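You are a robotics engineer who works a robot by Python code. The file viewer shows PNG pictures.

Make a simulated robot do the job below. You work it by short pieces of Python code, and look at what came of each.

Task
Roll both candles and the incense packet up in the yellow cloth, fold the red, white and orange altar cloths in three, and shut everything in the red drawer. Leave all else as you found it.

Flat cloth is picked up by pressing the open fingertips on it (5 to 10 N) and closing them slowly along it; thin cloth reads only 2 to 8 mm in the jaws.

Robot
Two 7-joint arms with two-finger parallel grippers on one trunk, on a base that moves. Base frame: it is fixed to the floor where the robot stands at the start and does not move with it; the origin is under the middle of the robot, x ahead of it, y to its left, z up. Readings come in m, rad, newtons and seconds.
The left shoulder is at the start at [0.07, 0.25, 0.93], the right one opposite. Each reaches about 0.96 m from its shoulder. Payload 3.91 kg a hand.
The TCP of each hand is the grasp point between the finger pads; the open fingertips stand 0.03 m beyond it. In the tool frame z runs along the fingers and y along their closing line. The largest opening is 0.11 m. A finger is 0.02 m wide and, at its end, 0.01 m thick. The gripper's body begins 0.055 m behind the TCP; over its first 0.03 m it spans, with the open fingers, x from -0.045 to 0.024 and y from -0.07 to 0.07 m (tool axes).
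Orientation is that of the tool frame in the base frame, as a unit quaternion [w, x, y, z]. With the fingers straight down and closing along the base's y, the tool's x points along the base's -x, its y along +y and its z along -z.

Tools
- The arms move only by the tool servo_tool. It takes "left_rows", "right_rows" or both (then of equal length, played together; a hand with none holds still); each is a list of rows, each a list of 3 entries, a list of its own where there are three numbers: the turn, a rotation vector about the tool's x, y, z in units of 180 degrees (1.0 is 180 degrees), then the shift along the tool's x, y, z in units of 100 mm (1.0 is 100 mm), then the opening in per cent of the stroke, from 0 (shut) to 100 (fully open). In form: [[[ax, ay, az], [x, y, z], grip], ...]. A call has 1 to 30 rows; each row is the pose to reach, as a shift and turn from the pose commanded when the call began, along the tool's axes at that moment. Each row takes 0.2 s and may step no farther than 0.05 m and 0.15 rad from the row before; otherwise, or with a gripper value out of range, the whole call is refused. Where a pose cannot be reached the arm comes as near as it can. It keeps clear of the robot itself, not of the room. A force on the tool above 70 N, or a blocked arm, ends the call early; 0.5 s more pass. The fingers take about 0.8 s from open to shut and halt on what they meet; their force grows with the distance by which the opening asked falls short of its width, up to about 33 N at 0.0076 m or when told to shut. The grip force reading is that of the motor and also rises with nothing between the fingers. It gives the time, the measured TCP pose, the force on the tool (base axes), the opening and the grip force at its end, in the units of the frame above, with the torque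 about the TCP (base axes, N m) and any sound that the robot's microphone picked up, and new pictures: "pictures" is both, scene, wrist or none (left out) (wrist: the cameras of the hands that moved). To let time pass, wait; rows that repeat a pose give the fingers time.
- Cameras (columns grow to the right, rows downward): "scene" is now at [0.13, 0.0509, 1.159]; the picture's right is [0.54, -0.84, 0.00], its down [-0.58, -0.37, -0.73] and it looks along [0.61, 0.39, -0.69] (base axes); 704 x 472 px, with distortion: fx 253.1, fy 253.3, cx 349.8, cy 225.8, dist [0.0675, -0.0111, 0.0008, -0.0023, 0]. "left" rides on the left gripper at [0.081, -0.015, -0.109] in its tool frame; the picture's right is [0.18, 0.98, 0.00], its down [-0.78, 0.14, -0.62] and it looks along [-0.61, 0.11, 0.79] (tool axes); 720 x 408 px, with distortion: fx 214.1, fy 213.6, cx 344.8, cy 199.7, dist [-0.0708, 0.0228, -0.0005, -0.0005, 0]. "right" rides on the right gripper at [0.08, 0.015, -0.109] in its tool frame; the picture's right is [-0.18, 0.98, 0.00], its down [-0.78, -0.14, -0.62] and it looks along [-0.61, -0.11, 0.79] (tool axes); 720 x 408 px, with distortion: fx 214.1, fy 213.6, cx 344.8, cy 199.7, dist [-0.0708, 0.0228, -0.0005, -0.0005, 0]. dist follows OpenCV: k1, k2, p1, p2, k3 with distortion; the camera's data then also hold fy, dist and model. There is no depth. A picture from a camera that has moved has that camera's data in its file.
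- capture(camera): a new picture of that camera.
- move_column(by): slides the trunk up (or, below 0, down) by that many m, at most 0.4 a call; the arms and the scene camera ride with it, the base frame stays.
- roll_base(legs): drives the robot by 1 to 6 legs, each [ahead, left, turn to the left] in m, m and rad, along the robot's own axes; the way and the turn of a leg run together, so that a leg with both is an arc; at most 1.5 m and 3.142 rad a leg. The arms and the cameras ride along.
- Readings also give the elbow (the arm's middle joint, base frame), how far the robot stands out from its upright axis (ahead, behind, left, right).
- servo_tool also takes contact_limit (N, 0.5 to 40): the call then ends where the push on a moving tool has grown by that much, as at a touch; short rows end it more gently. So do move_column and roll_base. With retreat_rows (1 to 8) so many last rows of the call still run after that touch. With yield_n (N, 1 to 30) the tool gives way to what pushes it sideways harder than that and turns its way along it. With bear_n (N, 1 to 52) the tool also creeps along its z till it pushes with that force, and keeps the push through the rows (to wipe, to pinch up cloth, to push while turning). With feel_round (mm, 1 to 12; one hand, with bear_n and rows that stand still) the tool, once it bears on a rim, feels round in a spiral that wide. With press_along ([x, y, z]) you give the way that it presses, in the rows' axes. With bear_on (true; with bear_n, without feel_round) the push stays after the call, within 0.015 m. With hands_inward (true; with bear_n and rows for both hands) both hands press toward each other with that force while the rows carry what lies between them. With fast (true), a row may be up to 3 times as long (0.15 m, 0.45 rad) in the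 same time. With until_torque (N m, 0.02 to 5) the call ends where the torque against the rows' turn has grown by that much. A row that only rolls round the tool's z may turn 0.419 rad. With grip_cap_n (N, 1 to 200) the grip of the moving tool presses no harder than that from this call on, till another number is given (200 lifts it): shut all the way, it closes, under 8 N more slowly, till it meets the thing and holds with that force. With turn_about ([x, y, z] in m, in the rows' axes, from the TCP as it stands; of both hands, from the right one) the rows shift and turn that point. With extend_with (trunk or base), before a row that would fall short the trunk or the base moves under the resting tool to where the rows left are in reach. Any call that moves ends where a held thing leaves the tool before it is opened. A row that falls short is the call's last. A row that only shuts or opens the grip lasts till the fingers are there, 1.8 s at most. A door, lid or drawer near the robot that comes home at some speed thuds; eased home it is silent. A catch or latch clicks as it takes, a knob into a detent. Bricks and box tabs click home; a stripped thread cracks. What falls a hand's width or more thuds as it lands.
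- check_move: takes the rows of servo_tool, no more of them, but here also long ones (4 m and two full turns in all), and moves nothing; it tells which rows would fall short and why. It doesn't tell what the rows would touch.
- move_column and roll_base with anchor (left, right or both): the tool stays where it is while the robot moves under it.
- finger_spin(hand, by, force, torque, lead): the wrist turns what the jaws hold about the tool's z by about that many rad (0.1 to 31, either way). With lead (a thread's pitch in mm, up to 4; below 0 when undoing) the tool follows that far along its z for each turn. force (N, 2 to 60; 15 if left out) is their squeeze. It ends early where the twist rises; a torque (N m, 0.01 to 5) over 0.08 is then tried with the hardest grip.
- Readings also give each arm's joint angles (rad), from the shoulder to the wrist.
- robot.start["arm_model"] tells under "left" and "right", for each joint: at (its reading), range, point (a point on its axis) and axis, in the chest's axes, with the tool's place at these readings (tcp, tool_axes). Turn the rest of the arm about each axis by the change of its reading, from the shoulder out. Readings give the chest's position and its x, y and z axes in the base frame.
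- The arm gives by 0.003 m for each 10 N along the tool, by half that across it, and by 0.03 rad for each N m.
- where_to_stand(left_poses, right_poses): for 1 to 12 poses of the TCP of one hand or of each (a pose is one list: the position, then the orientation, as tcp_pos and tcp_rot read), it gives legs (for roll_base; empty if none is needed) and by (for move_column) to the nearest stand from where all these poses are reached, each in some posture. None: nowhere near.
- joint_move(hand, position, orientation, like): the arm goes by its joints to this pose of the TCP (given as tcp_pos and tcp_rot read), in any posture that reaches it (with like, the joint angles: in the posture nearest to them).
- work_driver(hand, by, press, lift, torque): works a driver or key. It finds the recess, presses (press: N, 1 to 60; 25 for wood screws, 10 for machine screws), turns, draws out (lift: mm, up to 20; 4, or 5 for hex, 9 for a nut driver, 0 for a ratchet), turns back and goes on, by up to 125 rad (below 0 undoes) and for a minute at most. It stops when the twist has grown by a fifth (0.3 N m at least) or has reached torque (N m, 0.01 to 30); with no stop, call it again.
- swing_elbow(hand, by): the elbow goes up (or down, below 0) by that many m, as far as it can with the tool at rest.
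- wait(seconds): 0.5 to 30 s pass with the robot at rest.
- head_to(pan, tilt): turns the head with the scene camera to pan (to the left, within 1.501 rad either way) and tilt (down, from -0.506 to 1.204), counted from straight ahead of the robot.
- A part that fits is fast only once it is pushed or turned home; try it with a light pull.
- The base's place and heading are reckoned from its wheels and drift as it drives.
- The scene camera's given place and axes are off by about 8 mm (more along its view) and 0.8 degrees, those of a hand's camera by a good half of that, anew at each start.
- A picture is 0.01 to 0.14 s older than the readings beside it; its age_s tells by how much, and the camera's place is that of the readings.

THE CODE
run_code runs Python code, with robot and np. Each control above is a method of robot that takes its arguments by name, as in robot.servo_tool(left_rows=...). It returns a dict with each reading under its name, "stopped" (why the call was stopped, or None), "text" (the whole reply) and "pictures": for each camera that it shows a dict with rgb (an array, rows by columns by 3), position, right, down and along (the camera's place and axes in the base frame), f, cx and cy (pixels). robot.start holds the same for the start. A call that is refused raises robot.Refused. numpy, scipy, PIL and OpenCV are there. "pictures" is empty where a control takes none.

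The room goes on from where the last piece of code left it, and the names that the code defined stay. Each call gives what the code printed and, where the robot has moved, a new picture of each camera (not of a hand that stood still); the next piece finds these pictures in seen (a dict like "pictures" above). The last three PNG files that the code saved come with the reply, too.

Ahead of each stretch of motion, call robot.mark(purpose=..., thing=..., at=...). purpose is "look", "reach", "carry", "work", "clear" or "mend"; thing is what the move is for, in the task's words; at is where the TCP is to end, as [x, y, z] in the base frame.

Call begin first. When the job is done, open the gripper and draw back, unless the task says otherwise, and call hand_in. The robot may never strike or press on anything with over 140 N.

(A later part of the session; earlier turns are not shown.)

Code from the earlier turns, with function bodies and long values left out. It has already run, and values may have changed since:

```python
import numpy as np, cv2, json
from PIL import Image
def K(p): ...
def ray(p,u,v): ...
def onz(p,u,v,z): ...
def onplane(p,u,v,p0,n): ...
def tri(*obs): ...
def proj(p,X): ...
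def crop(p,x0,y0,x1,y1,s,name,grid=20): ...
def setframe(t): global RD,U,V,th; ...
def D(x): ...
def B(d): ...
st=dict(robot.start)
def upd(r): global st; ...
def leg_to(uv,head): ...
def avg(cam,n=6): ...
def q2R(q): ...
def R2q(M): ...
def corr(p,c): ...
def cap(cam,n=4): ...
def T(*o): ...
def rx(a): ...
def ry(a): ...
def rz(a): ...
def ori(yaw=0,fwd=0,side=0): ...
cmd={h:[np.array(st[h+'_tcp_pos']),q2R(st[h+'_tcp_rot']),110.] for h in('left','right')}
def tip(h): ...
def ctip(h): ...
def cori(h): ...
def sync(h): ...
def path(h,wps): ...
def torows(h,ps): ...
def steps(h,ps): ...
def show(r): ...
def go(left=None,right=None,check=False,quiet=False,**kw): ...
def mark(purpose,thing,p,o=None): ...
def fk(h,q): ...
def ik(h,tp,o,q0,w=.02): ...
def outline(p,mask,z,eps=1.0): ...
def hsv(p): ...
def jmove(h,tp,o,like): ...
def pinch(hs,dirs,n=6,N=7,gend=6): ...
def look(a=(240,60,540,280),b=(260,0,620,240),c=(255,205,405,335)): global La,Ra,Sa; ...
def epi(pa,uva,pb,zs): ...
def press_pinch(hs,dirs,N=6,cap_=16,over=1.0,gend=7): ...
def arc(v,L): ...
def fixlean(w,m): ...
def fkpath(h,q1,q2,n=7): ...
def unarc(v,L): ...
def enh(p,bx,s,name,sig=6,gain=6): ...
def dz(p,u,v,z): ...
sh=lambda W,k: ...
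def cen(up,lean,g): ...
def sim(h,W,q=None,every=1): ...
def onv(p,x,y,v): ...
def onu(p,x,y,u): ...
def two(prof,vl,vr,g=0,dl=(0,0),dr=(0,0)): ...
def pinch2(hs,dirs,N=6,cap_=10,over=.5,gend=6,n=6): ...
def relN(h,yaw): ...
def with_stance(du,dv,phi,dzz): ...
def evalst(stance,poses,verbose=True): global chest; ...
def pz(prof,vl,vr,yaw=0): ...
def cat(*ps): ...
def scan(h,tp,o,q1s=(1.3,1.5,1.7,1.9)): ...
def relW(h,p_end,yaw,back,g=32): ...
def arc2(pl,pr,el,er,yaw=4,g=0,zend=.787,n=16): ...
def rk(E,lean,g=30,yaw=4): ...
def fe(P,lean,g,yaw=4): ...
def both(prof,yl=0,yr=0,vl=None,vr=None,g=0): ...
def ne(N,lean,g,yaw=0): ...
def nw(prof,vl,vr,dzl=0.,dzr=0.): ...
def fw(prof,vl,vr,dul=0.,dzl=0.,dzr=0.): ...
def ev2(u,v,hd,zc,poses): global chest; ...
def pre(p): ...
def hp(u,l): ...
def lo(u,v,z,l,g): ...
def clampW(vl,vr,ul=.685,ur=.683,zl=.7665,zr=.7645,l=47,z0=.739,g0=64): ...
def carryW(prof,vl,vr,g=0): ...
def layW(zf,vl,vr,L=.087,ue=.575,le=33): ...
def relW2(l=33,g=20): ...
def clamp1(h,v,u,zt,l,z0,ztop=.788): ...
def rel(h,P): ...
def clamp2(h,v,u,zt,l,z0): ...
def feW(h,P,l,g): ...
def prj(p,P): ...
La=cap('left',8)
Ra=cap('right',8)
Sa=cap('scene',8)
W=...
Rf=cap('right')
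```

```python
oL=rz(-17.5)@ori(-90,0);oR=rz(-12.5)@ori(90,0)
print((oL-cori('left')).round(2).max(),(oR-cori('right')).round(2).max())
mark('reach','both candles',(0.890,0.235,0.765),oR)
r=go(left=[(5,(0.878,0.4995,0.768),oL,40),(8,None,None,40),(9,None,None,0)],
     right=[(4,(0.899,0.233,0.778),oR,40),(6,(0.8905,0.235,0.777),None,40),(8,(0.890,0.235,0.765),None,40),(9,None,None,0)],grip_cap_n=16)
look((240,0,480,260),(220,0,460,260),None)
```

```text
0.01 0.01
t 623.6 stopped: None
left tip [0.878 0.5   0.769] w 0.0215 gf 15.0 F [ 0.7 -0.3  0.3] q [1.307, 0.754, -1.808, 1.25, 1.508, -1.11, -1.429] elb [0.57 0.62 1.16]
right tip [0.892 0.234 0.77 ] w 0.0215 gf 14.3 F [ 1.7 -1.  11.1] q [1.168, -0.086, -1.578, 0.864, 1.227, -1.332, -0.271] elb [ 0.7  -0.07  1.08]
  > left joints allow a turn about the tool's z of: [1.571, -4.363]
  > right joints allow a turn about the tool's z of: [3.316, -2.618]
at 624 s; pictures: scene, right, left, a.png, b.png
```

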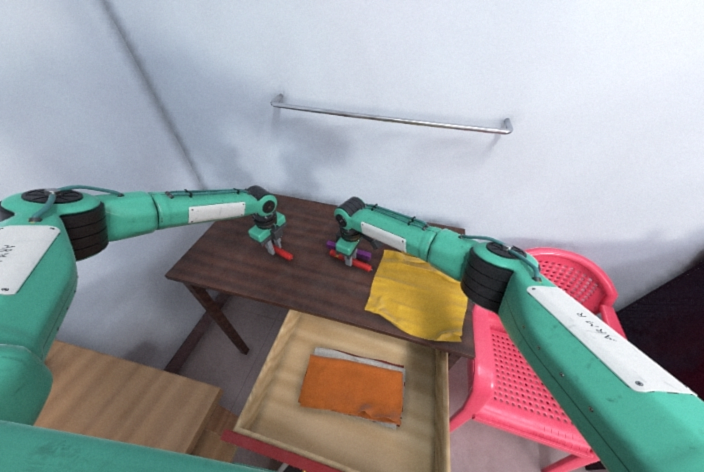

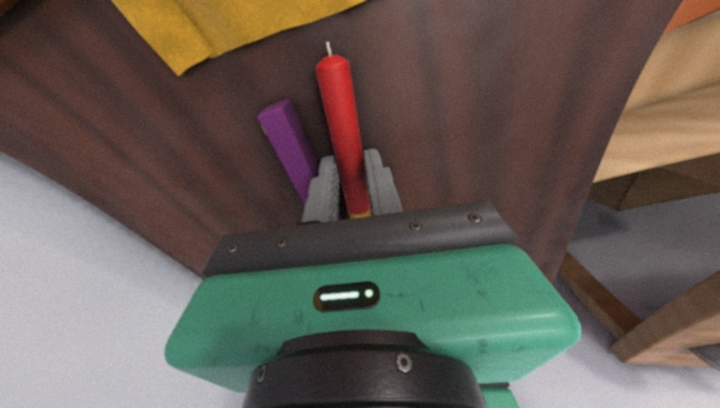

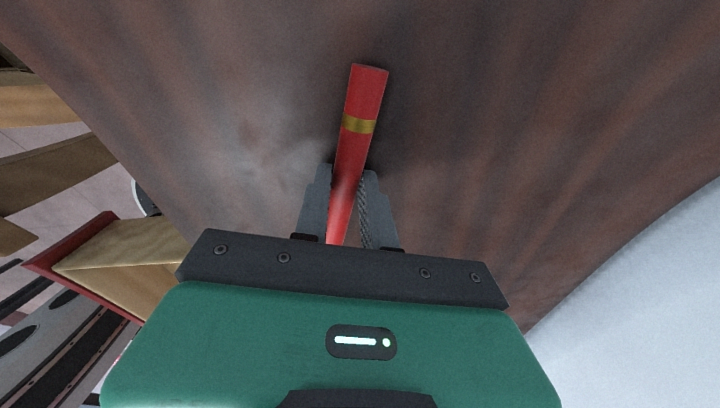

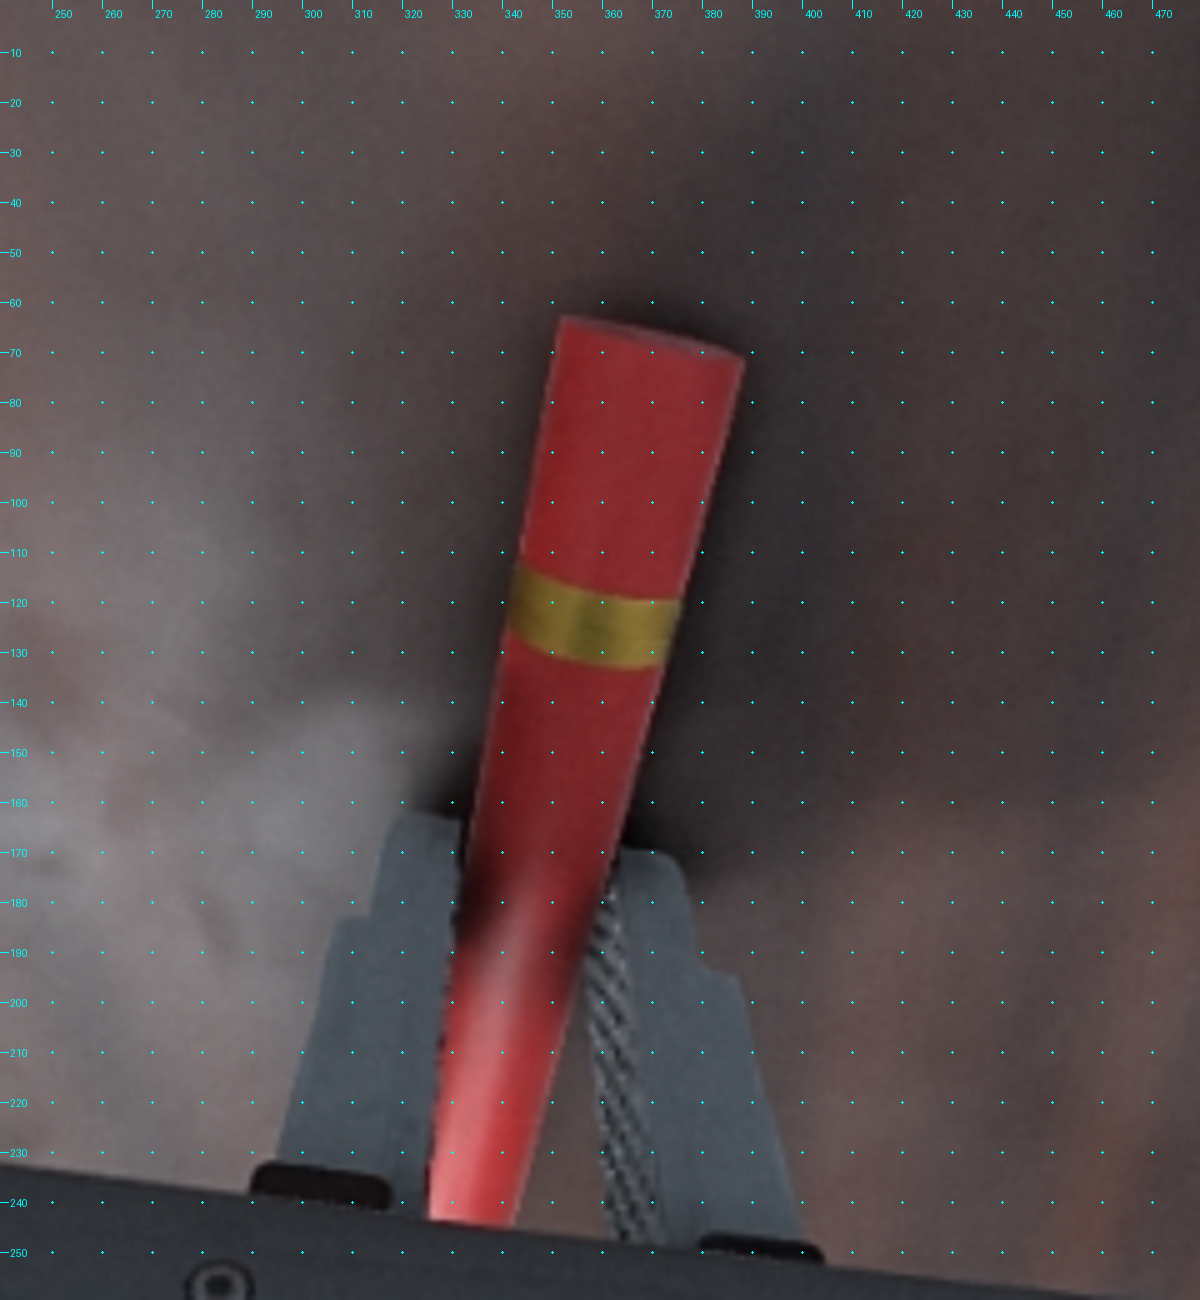

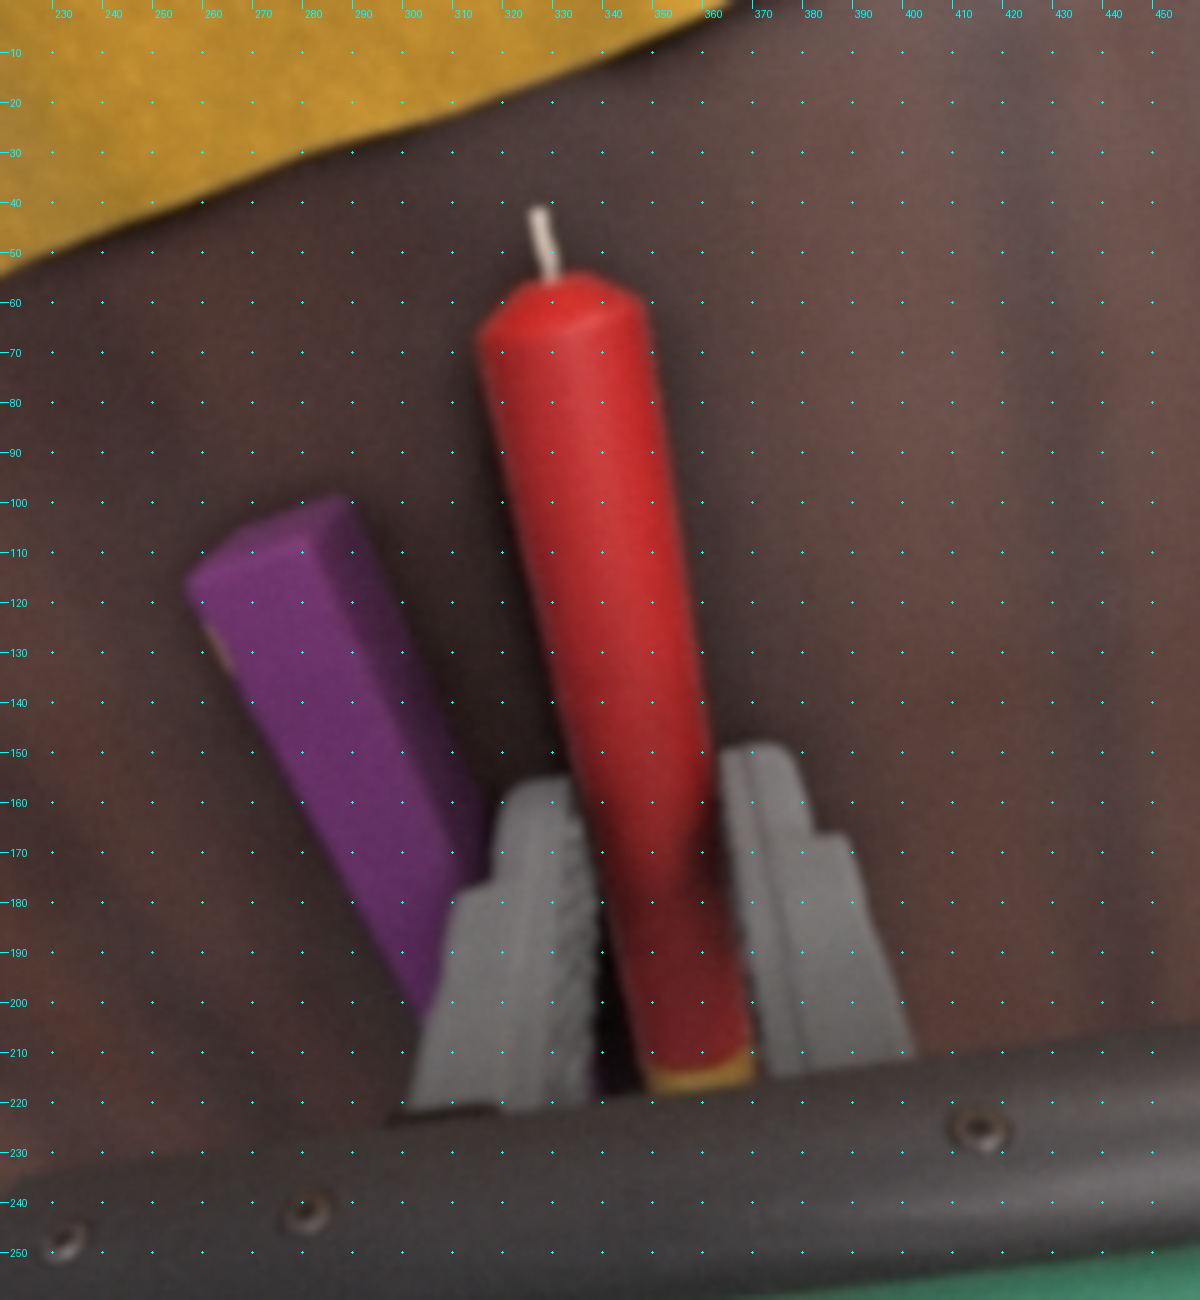

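```python
yL=rz(-4)@ori(-90,0);yR=rz(-4)@ori(90,0)
mark('carry','candle onto the yellow cloth',(0.800,0.008,0.7725),yR)
W=dict(left=[(3,(0.876,0.495,0.81),None,0),(13,(0.845,0.30,0.83),yL,0)],
       right=[(3,(0.884,0.23,0.805),None,0),(10,(0.803,0.015,0.805),yR,0),(12,(0.800,0.008,0.780),None,0),(13,(0.800,0.008,0.7735),None,0)])
go(**W,check=True)
r=go(**W)
look((200,0,560,260),(200,0,560,260),(330,210,500,360))
```

```text
left steps 0.029 0.024
right steps 0.047 0.021
every row is in reach
t 627.3 stopped: None
left tip [0.845 0.3   0.83 ] w 0.0215 gf 15.0 F [ 0.6 -0.1  0. ] q [1.398, 0.574, -1.81, 1.559, 1.419, -1.239, -0.703] elb [0.62 0.57 1.18]
right tip [0.8   0.007 0.774] w 0.0215 gf 13.8 F [-0.3 -1.1  0.1] q [1.131, 0.567, -1.627, 1.689, 1.152, -1.33, -0.227] elb [ 0.67 -0.33  1.09]
  > left joints allow a turn about the tool's z of: [2.269, -3.665]
  > right joints allow a turn about the tool's z of: [4.189, -2.793]
at 627 s; pictures: scene, right, left, a.png, b.png, c.png
```

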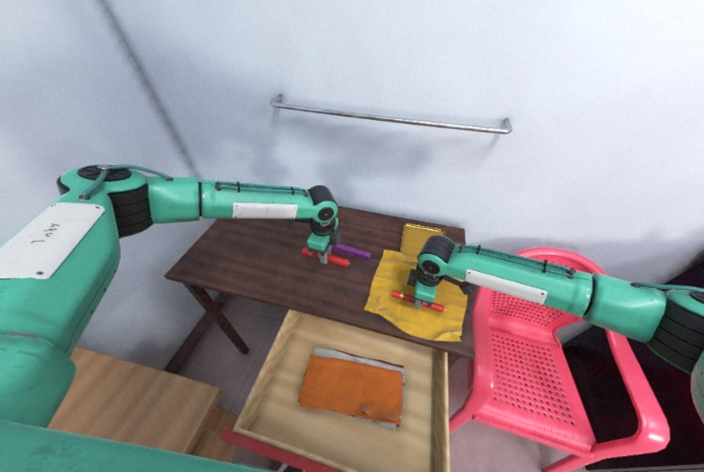

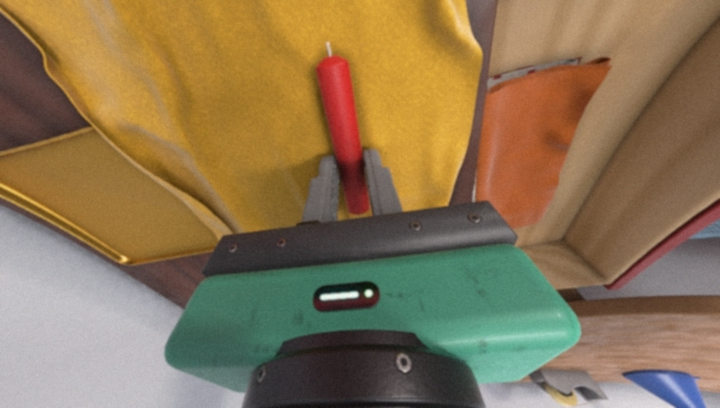

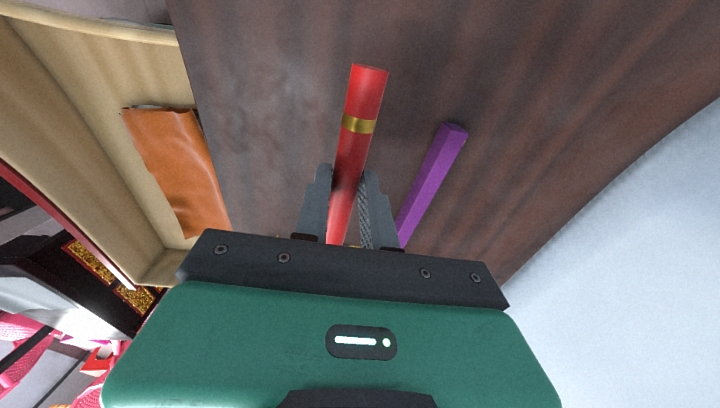

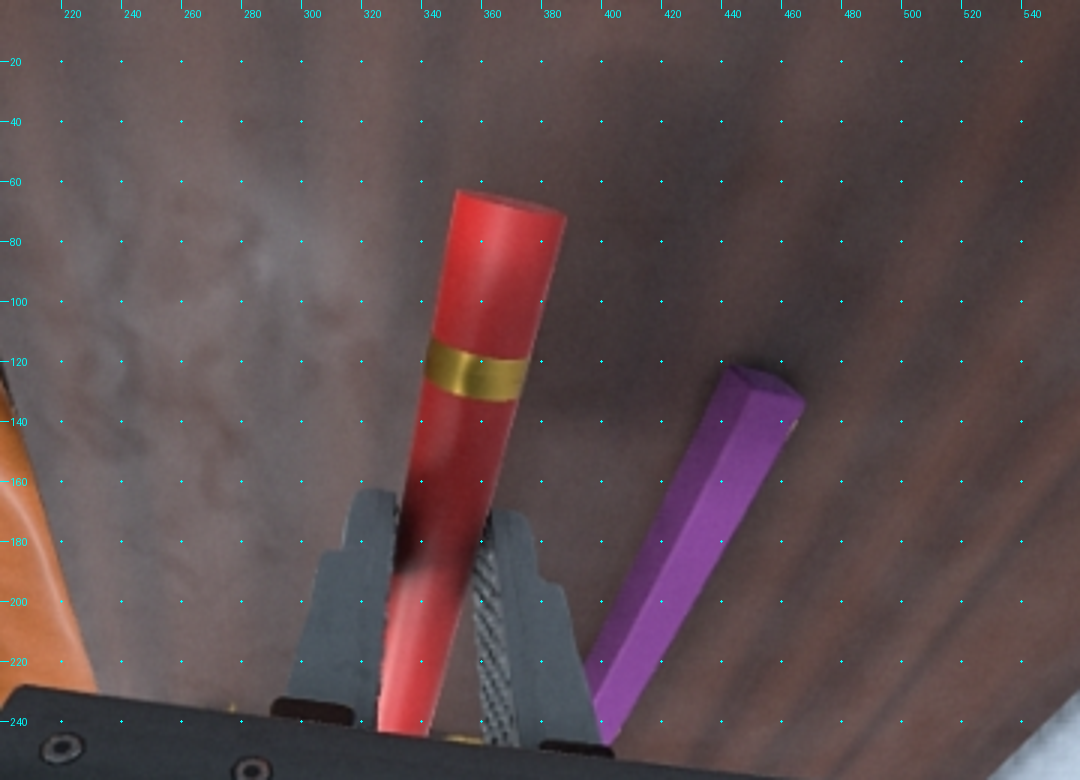

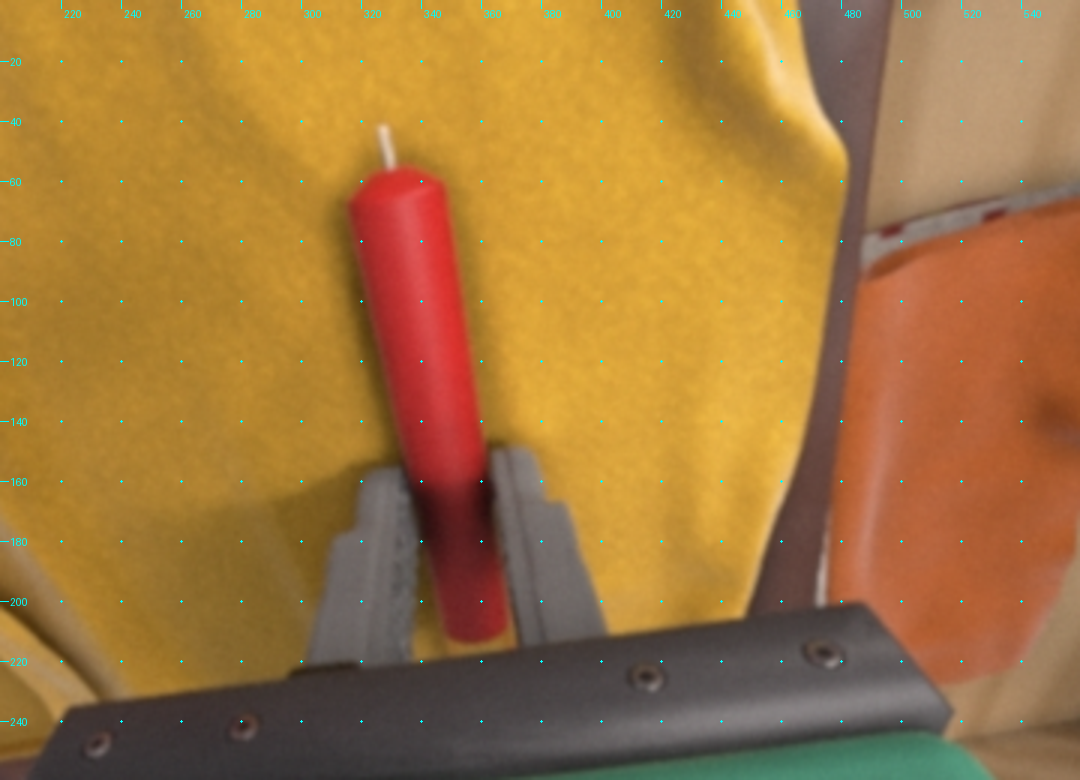

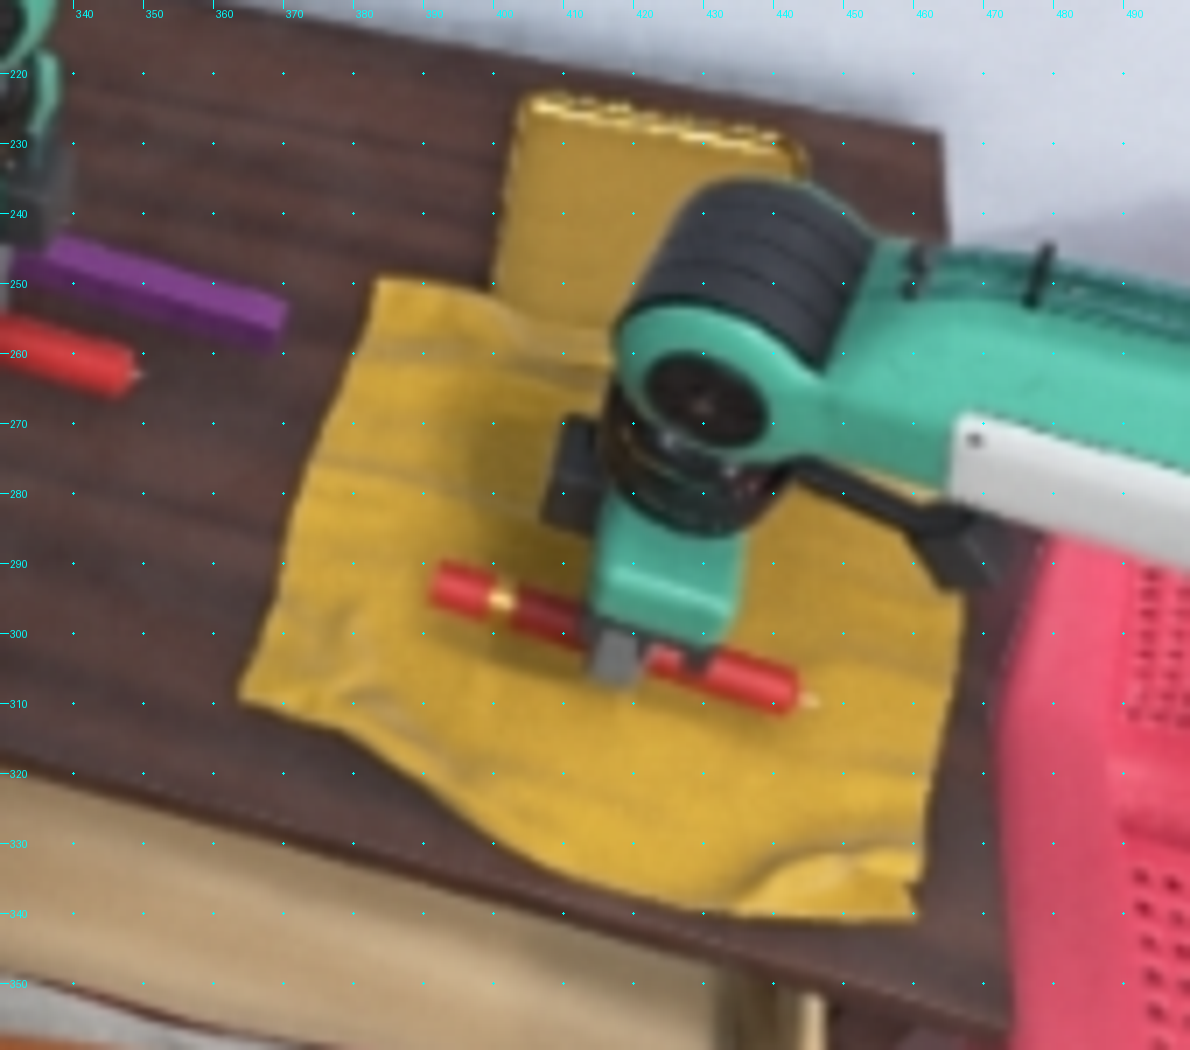

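```python
crop(La,420,105,480,165,16,'a.png',5)
b=dz(La,442.5,121.5,.760);print('bottom near',b)
for z in(.772,.776,.78,.784,.788): print(z,dz(La,449.5,129,z),dz(La,467.5,134.5,z))
print(dz(Sa,368.5,259.5,.760),dz(Sa,368.5,255.5,.78),dz(Sa,370.5,252.5,.78))
```

```text
bottom near [0.939 0.329 0.76 ]
0.772 [0.942 0.326 0.772] [0.962 0.324 0.772]
0.776 [0.94  0.328 0.776] [0.959 0.325 0.776]
0.78 [0.938 0.329 0.78 ] [0.957 0.326 0.78 ]
0.784 [0.936 0.33  0.784] [0.954 0.327 0.784]
0.788 [0.934 0.331 0.788] [0.952 0.328 0.788]
[0.921 0.175 0.76 ] [0.922 0.177 0.78 ] [0.936 0.173 0.78 ]
at 627 s; pictures: a.png
```

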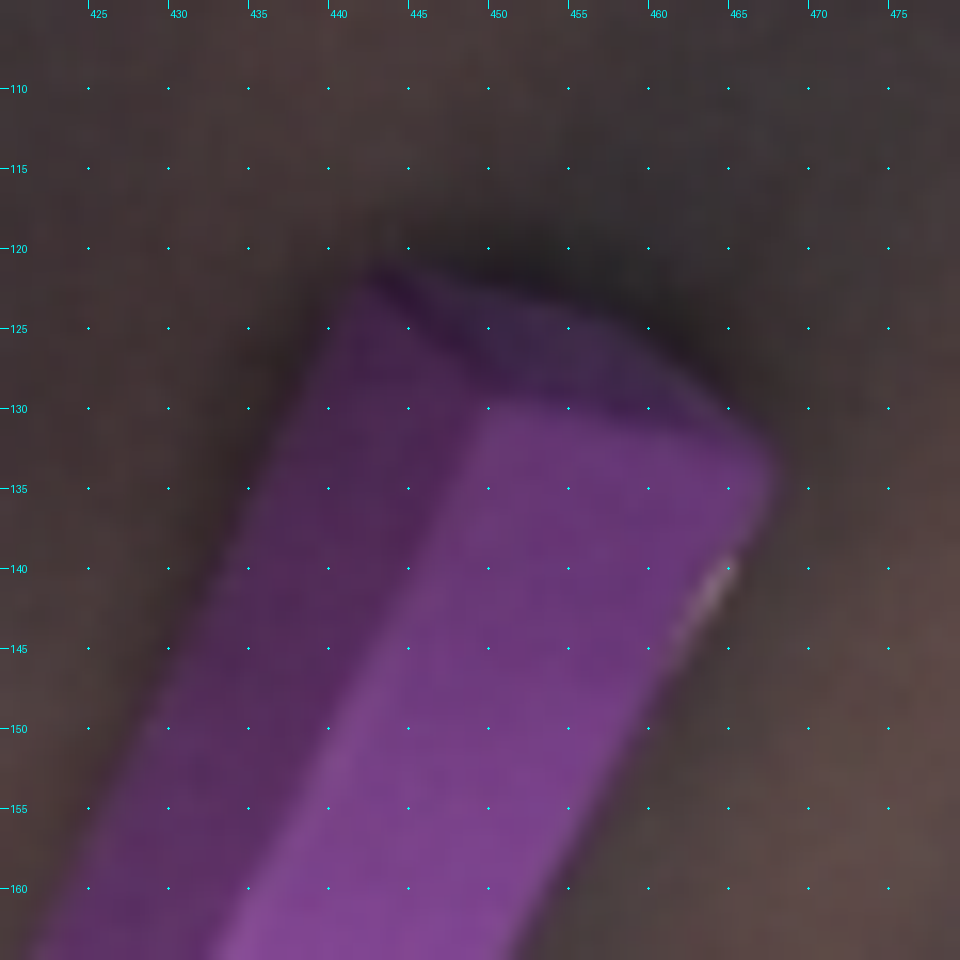

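```python
mark('clear','candle on the yellow cloth',(0.80,0.008,0.815),yR)
r=go(right=[(1,(0.800,0.008,0.7725),None,30),(2,None,None,30),(4,(0.800,0.008,0.815),None,30)],quiet=True)
mark('carry','second candle onto the yellow cloth',(0.838,0.011,0.772),yL)
W=dict(right=[(7,(0.735,-0.205,0.84),None,28)],
       left=[(2,(0.844,0.27,0.825),None,0),(9,(0.838,0.015,0.805),yL,0),(11,(0.838,0.011,0.780),None,0),(12,(0.838,0.011,0.772),None,0)])
go(**W,check=True)
r=go(**W)
look((200,0,560,260),(200,0,560,260),(330,210,500,360))
```

```text
left steps 0.049 0.0
right steps 0.048 0.0
every row is in reach
t 631.8 stopped: None
left tip [0.838 0.01  0.773] w 0.0215 gf 14.8 F [ 0.5 -0.3  0. ] q [1.262, -0.066, -1.808, 1.121, 1.368, -1.244, -0.473] elb [0.68 0.33 1.12]
right tip [ 0.735 -0.206  0.84 ] w 0.0274 gf 0.1 F [-0.1 -0.8 -0.1] q [1.168, 1.154, -1.607, 2.063, 1.218, -1.297, -0.449] elb [ 0.54 -0.5   1.17]
  > left joints allow a turn about the tool's z of: [2.443, -3.491]
  > right joints allow a turn about the tool's z of: [3.491, -2.618]
at 632 s; pictures: scene, right, left, a.png, b.png, c.png
```

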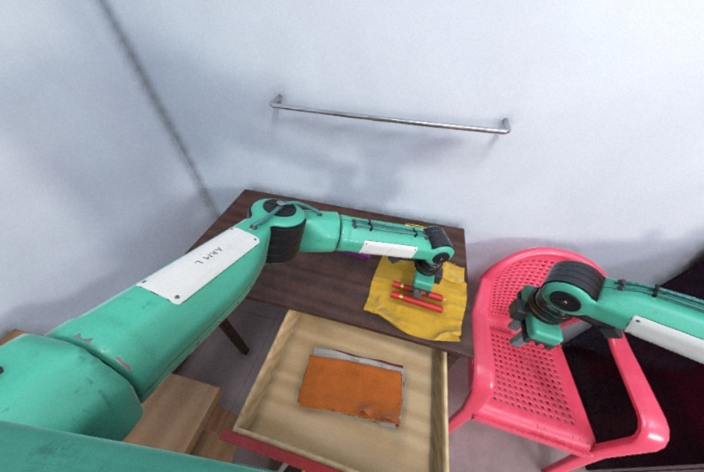

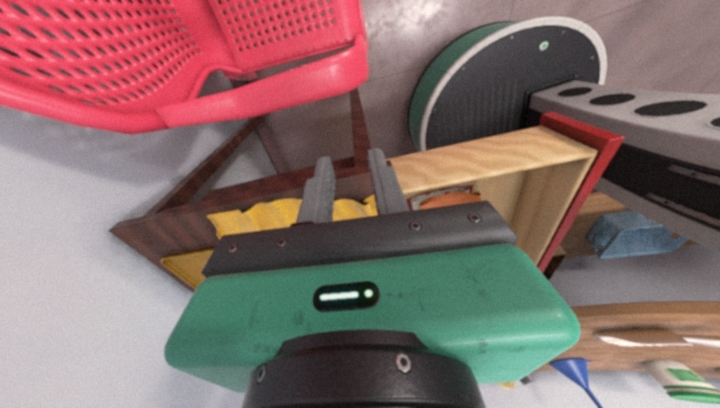

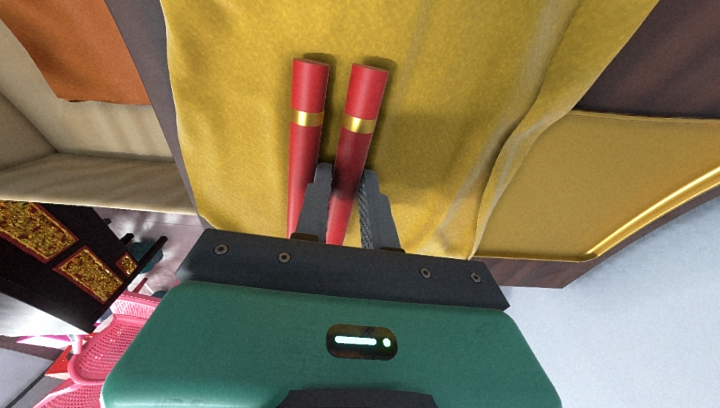

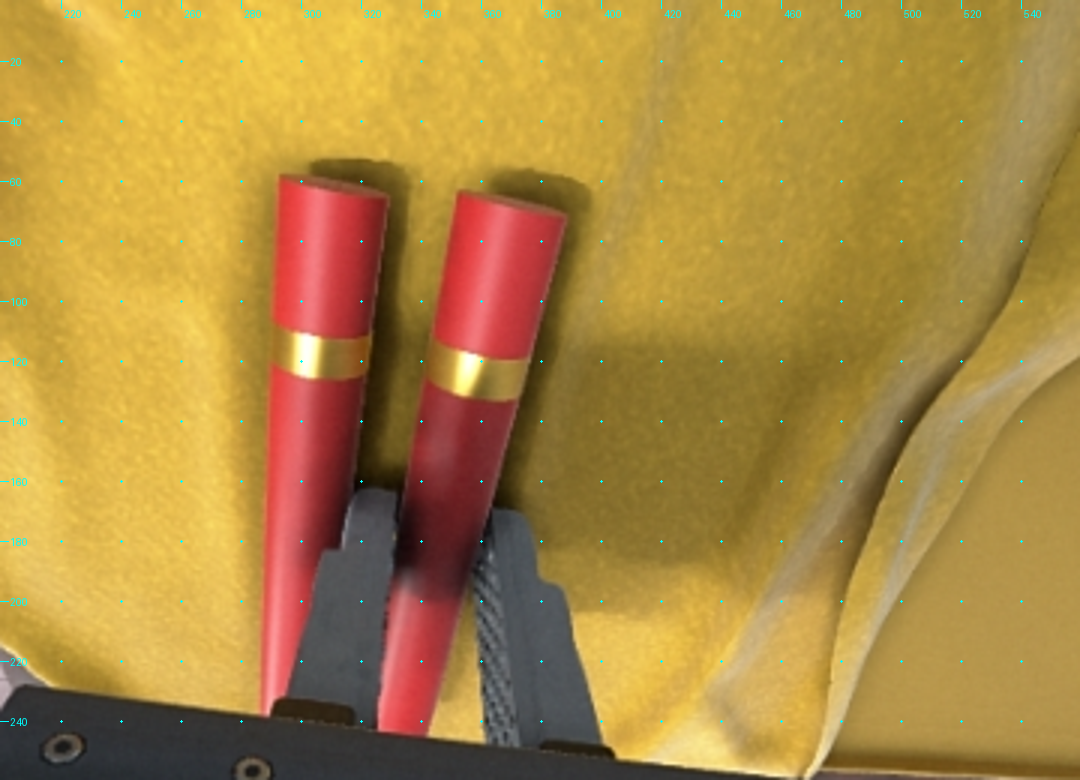

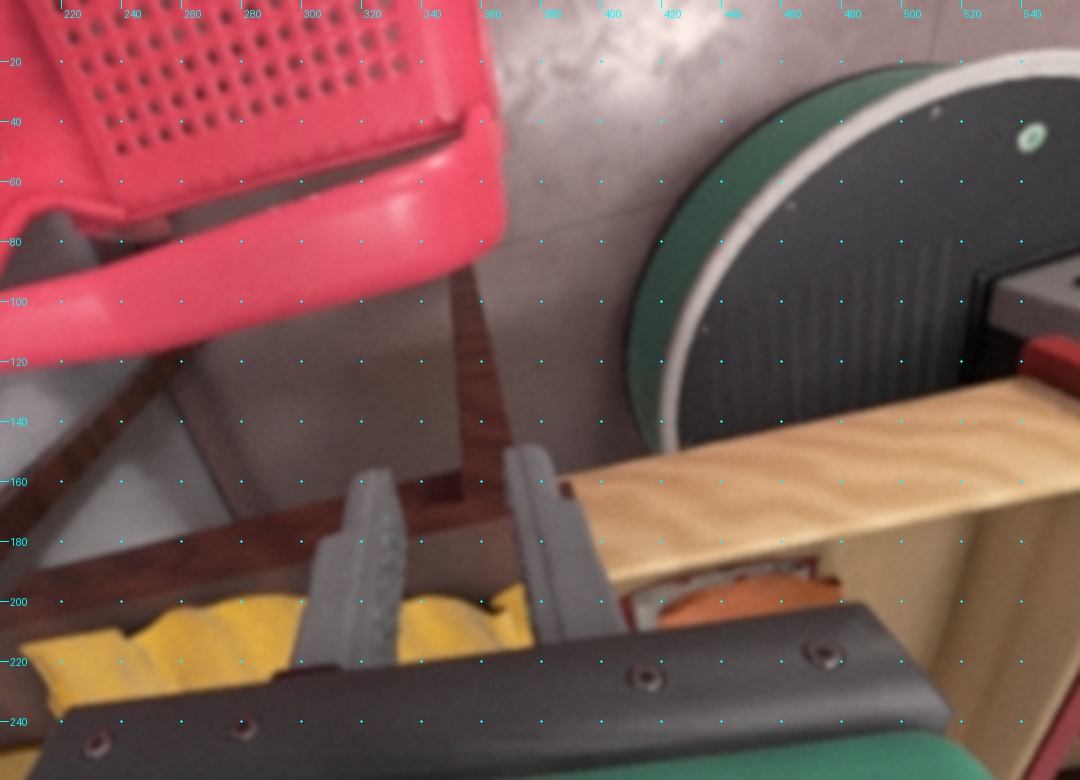

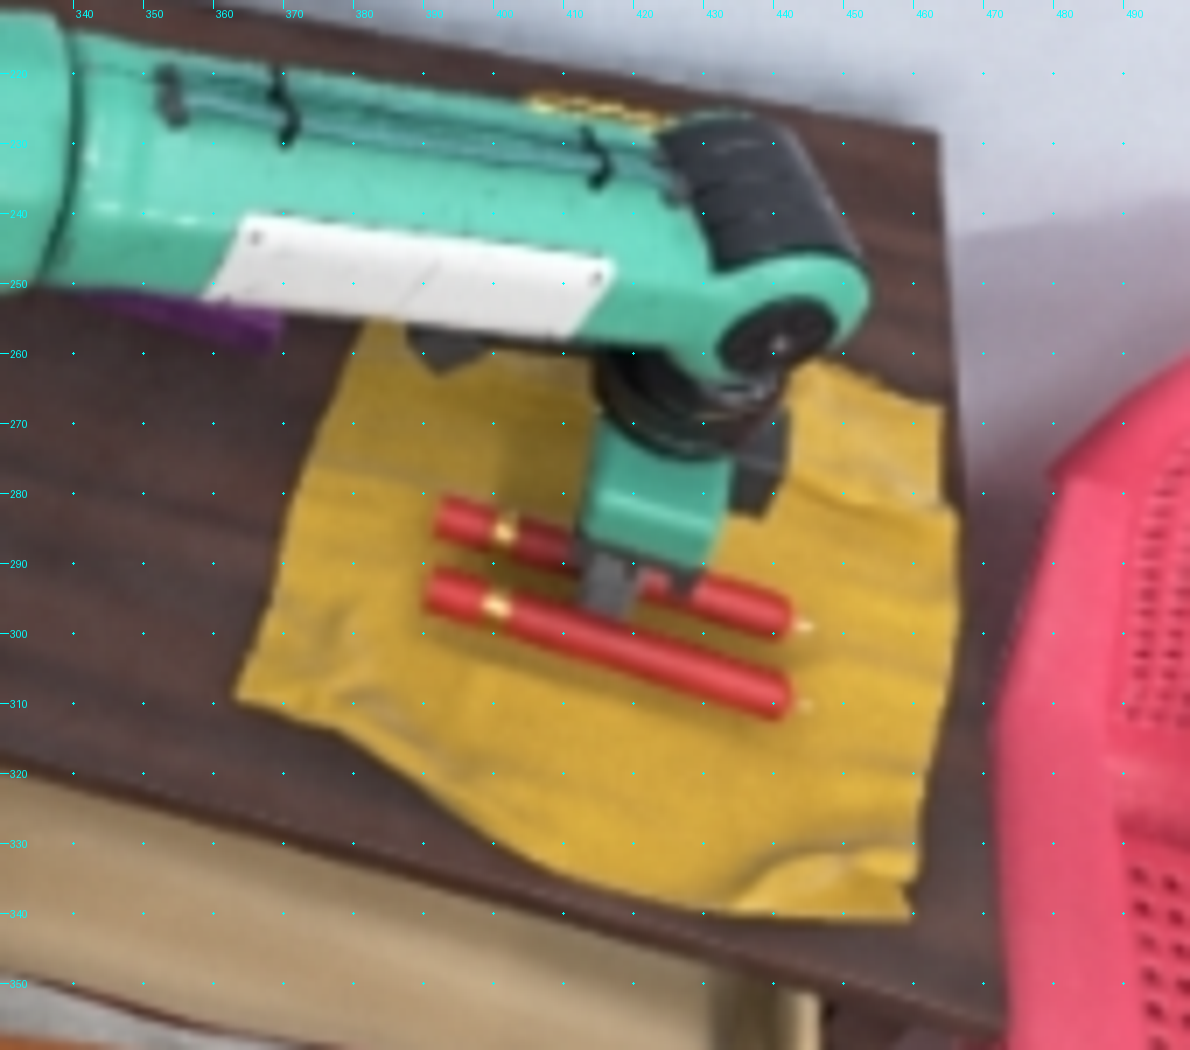

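```python
r=go(left=[(1,(0.842,0.011,0.7705),None,0),(2,None,None,27),(3,None,None,27)],quiet=True)
oP=rz(-7)@ori(-90,0)
mark('reach','incense packet',(0.9345,0.254,0.775),oP)
r=go(left=[(2,(0.842,0.013,0.81),None,27),(9,(0.9345,0.250,0.825),oP,42),(10,(0.9345,0.254,0.812),oP,42)])
look((240,0,480,260),None,(330,210,500,360))
```

```text
Traceback (most recent call last):
  File "code303", line 4, in <module>
    r=go(left=[(2,(0.842,0.013,0.81),None,27),(9,(0.9345,0.250,0.825),oP,42),(10,(0.9345,0.254,0.812),oP,42)])
  File "code12", line 57, in go
    elif not kw.get('fast'): assert a<.05 and b<.15,(h,a,b)
                                    ^^^^^^^^^^^^^^^
AssertionError: ('left', np.float64(0.052450810617281), 0.007479982508547355)
at 633 s; pictures: scene, left
```

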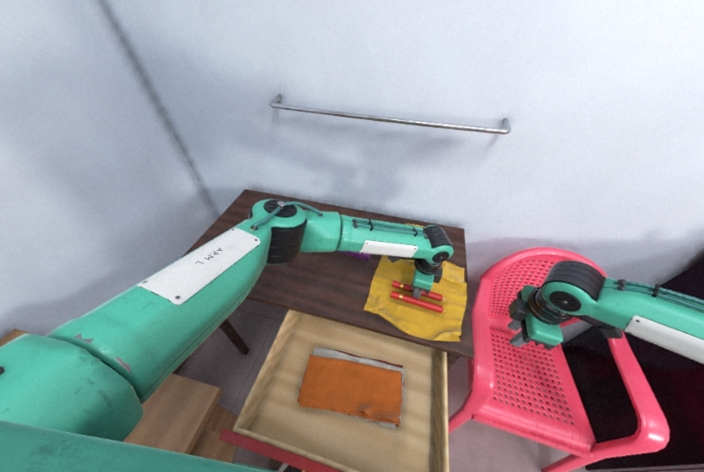

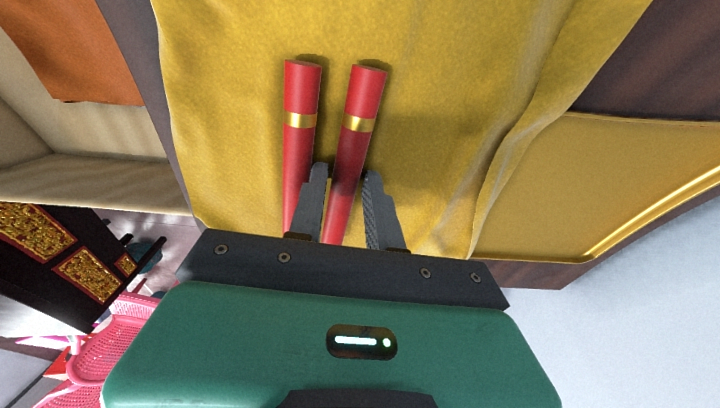

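```python
r=go(left=[(2,(0.842,0.013,0.81),None,27),(10,(0.9345,0.250,0.825),oP,42),(11,(0.9345,0.254,0.812),oP,42)])
look((240,0,480,260),None,(330,210,500,360))
```

```text
t 635.9 stopped: None
left tip [0.934 0.255 0.813] w 0.0422 gf 0.0 F [ 0.8 -0.2  0.1] q [1.349, 0.328, -1.752, 1.138, 1.478, -1.251, -0.934] elb [0.66 0.48 1.15]
right tip [ 0.735 -0.206  0.84 ] w 0.0274 gf 0.0 F [-0.1 -0.7 -0.2] q [1.168, 1.157, -1.607, 2.065, 1.22, -1.297, -0.45] elb [ 0.54 -0.5   1.17]
  > left joints allow a turn about the tool's z of: [1.92, -4.014]
at 636 s; pictures: scene, left, a.png, c.png
```

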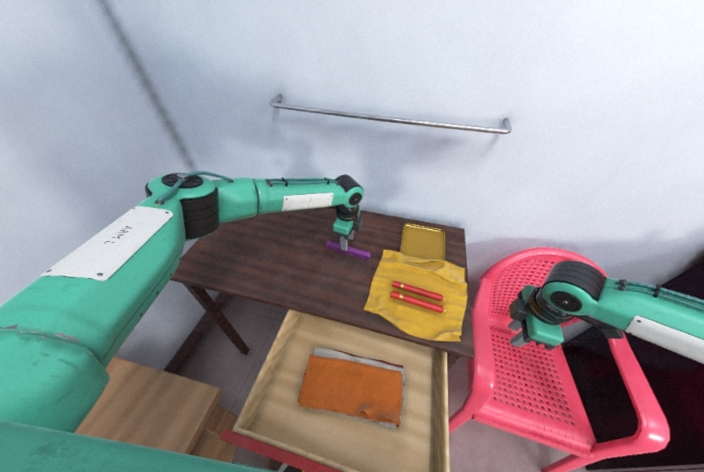

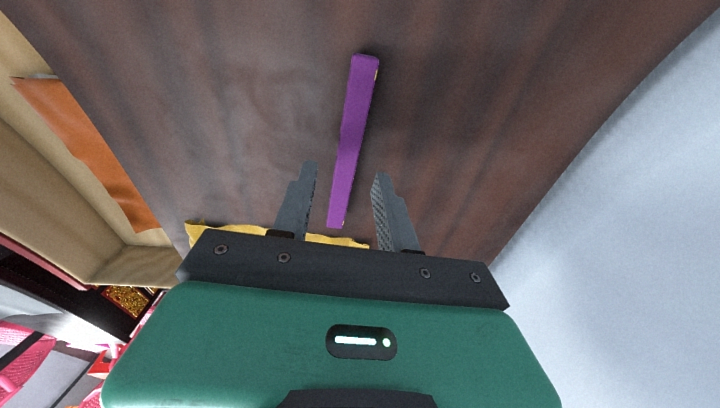

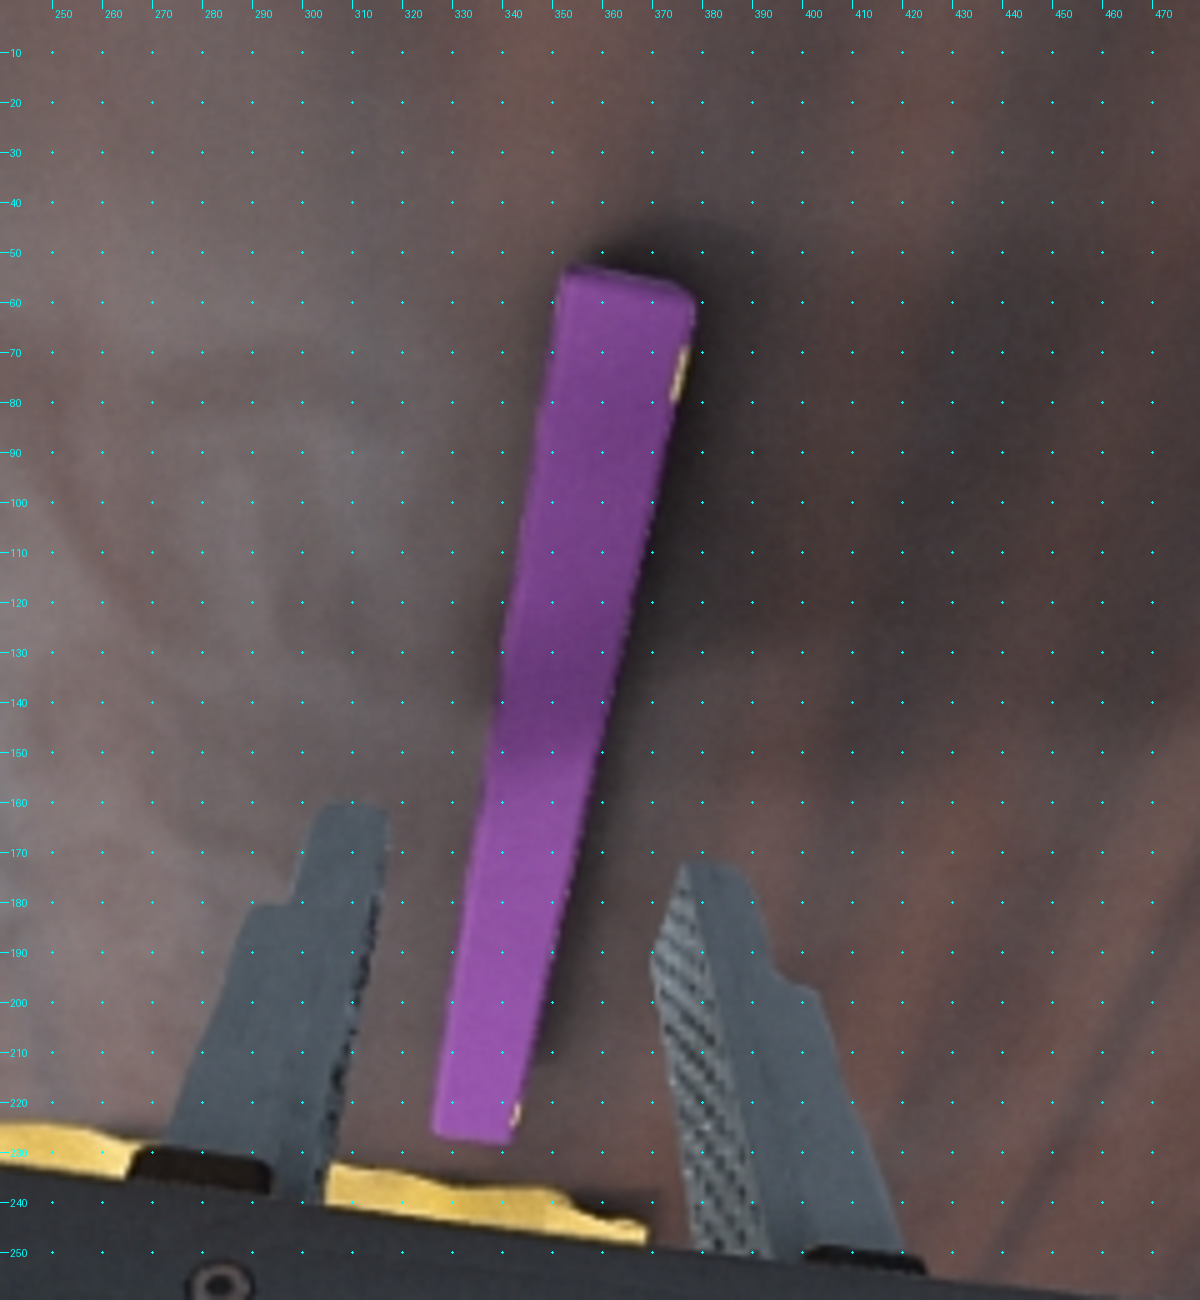

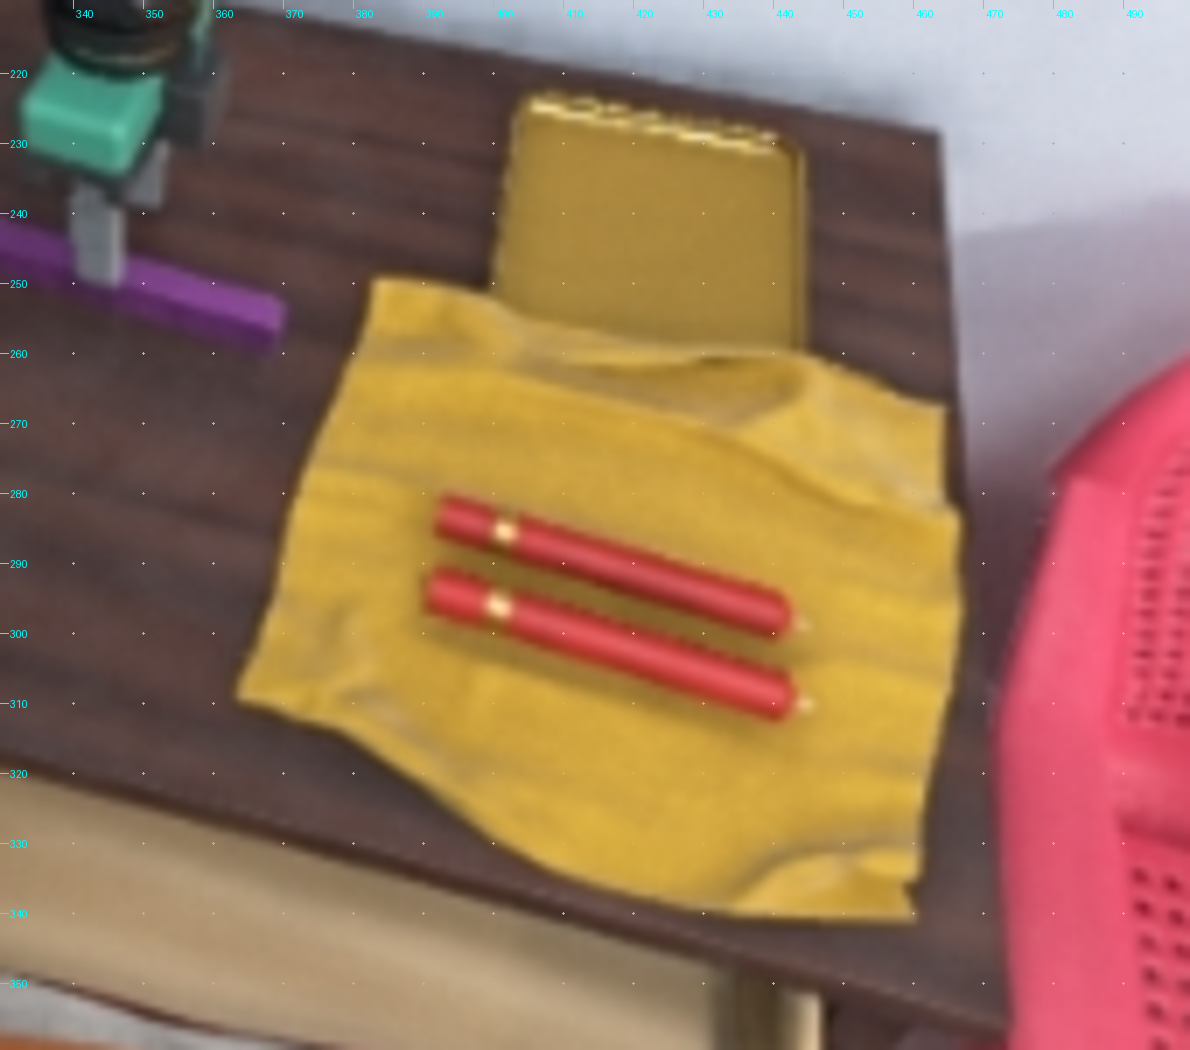

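```python
a,b=dz(La,365.5,57,.781),dz(La,334,227,.781);print(a,b,(a+b)/2,np.degrees(np.arctan2(a[0]-b[0],a[1]-b[1])))
c=(a+b)/2+np.array([-.003,.003,0])
r=go(left=[(3,(c[0],c[1],0.7745),oP,32),(4,None,None,0)],quiet=True)
print(tip('left'),st['left_grip_width'],st['left_finger_force'])
if st['left_grip_width']>.012:
    mark('carry','incense packet onto the yellow cloth',(0.821,0.009,0.787),yL)
    r=go(left=[(2,(c[0]-.003,c[1]-.005,0.81),None,0),(10,(0.822,0.012,0.82),yL,0),(11,(0.821,0.009,0.805),None,0)])
look((240,0,480,260),None,(330,210,500,360))
```

```text
[0.946 0.329 0.781] [0.929 0.168 0.781] [0.938 0.249 0.781] 5.777490410041026
[0.934 0.251 0.775] 0.017 13.2
t 640.6 stopped: None
left tip [0.821 0.009 0.806] w 0.017 gf 13.5 F [ 0.5 -0.1  0.3] q [1.314, -0.031, -1.796, 1.246, 1.382, -1.283, -0.4] elb [0.68 0.34 1.14]
right tip [ 0.735 -0.206  0.84 ] w 0.0274 gf 0.1 F [-0.4 -1.   0.3] q [1.168, 1.154, -1.607, 2.065, 1.22, -1.299, -0.449] elb [ 0.54 -0.5   1.17]
  > left joints allow a turn about the tool's z of: [2.618, -3.491]
at 641 s; pictures: scene, left, a.png, c.png
```

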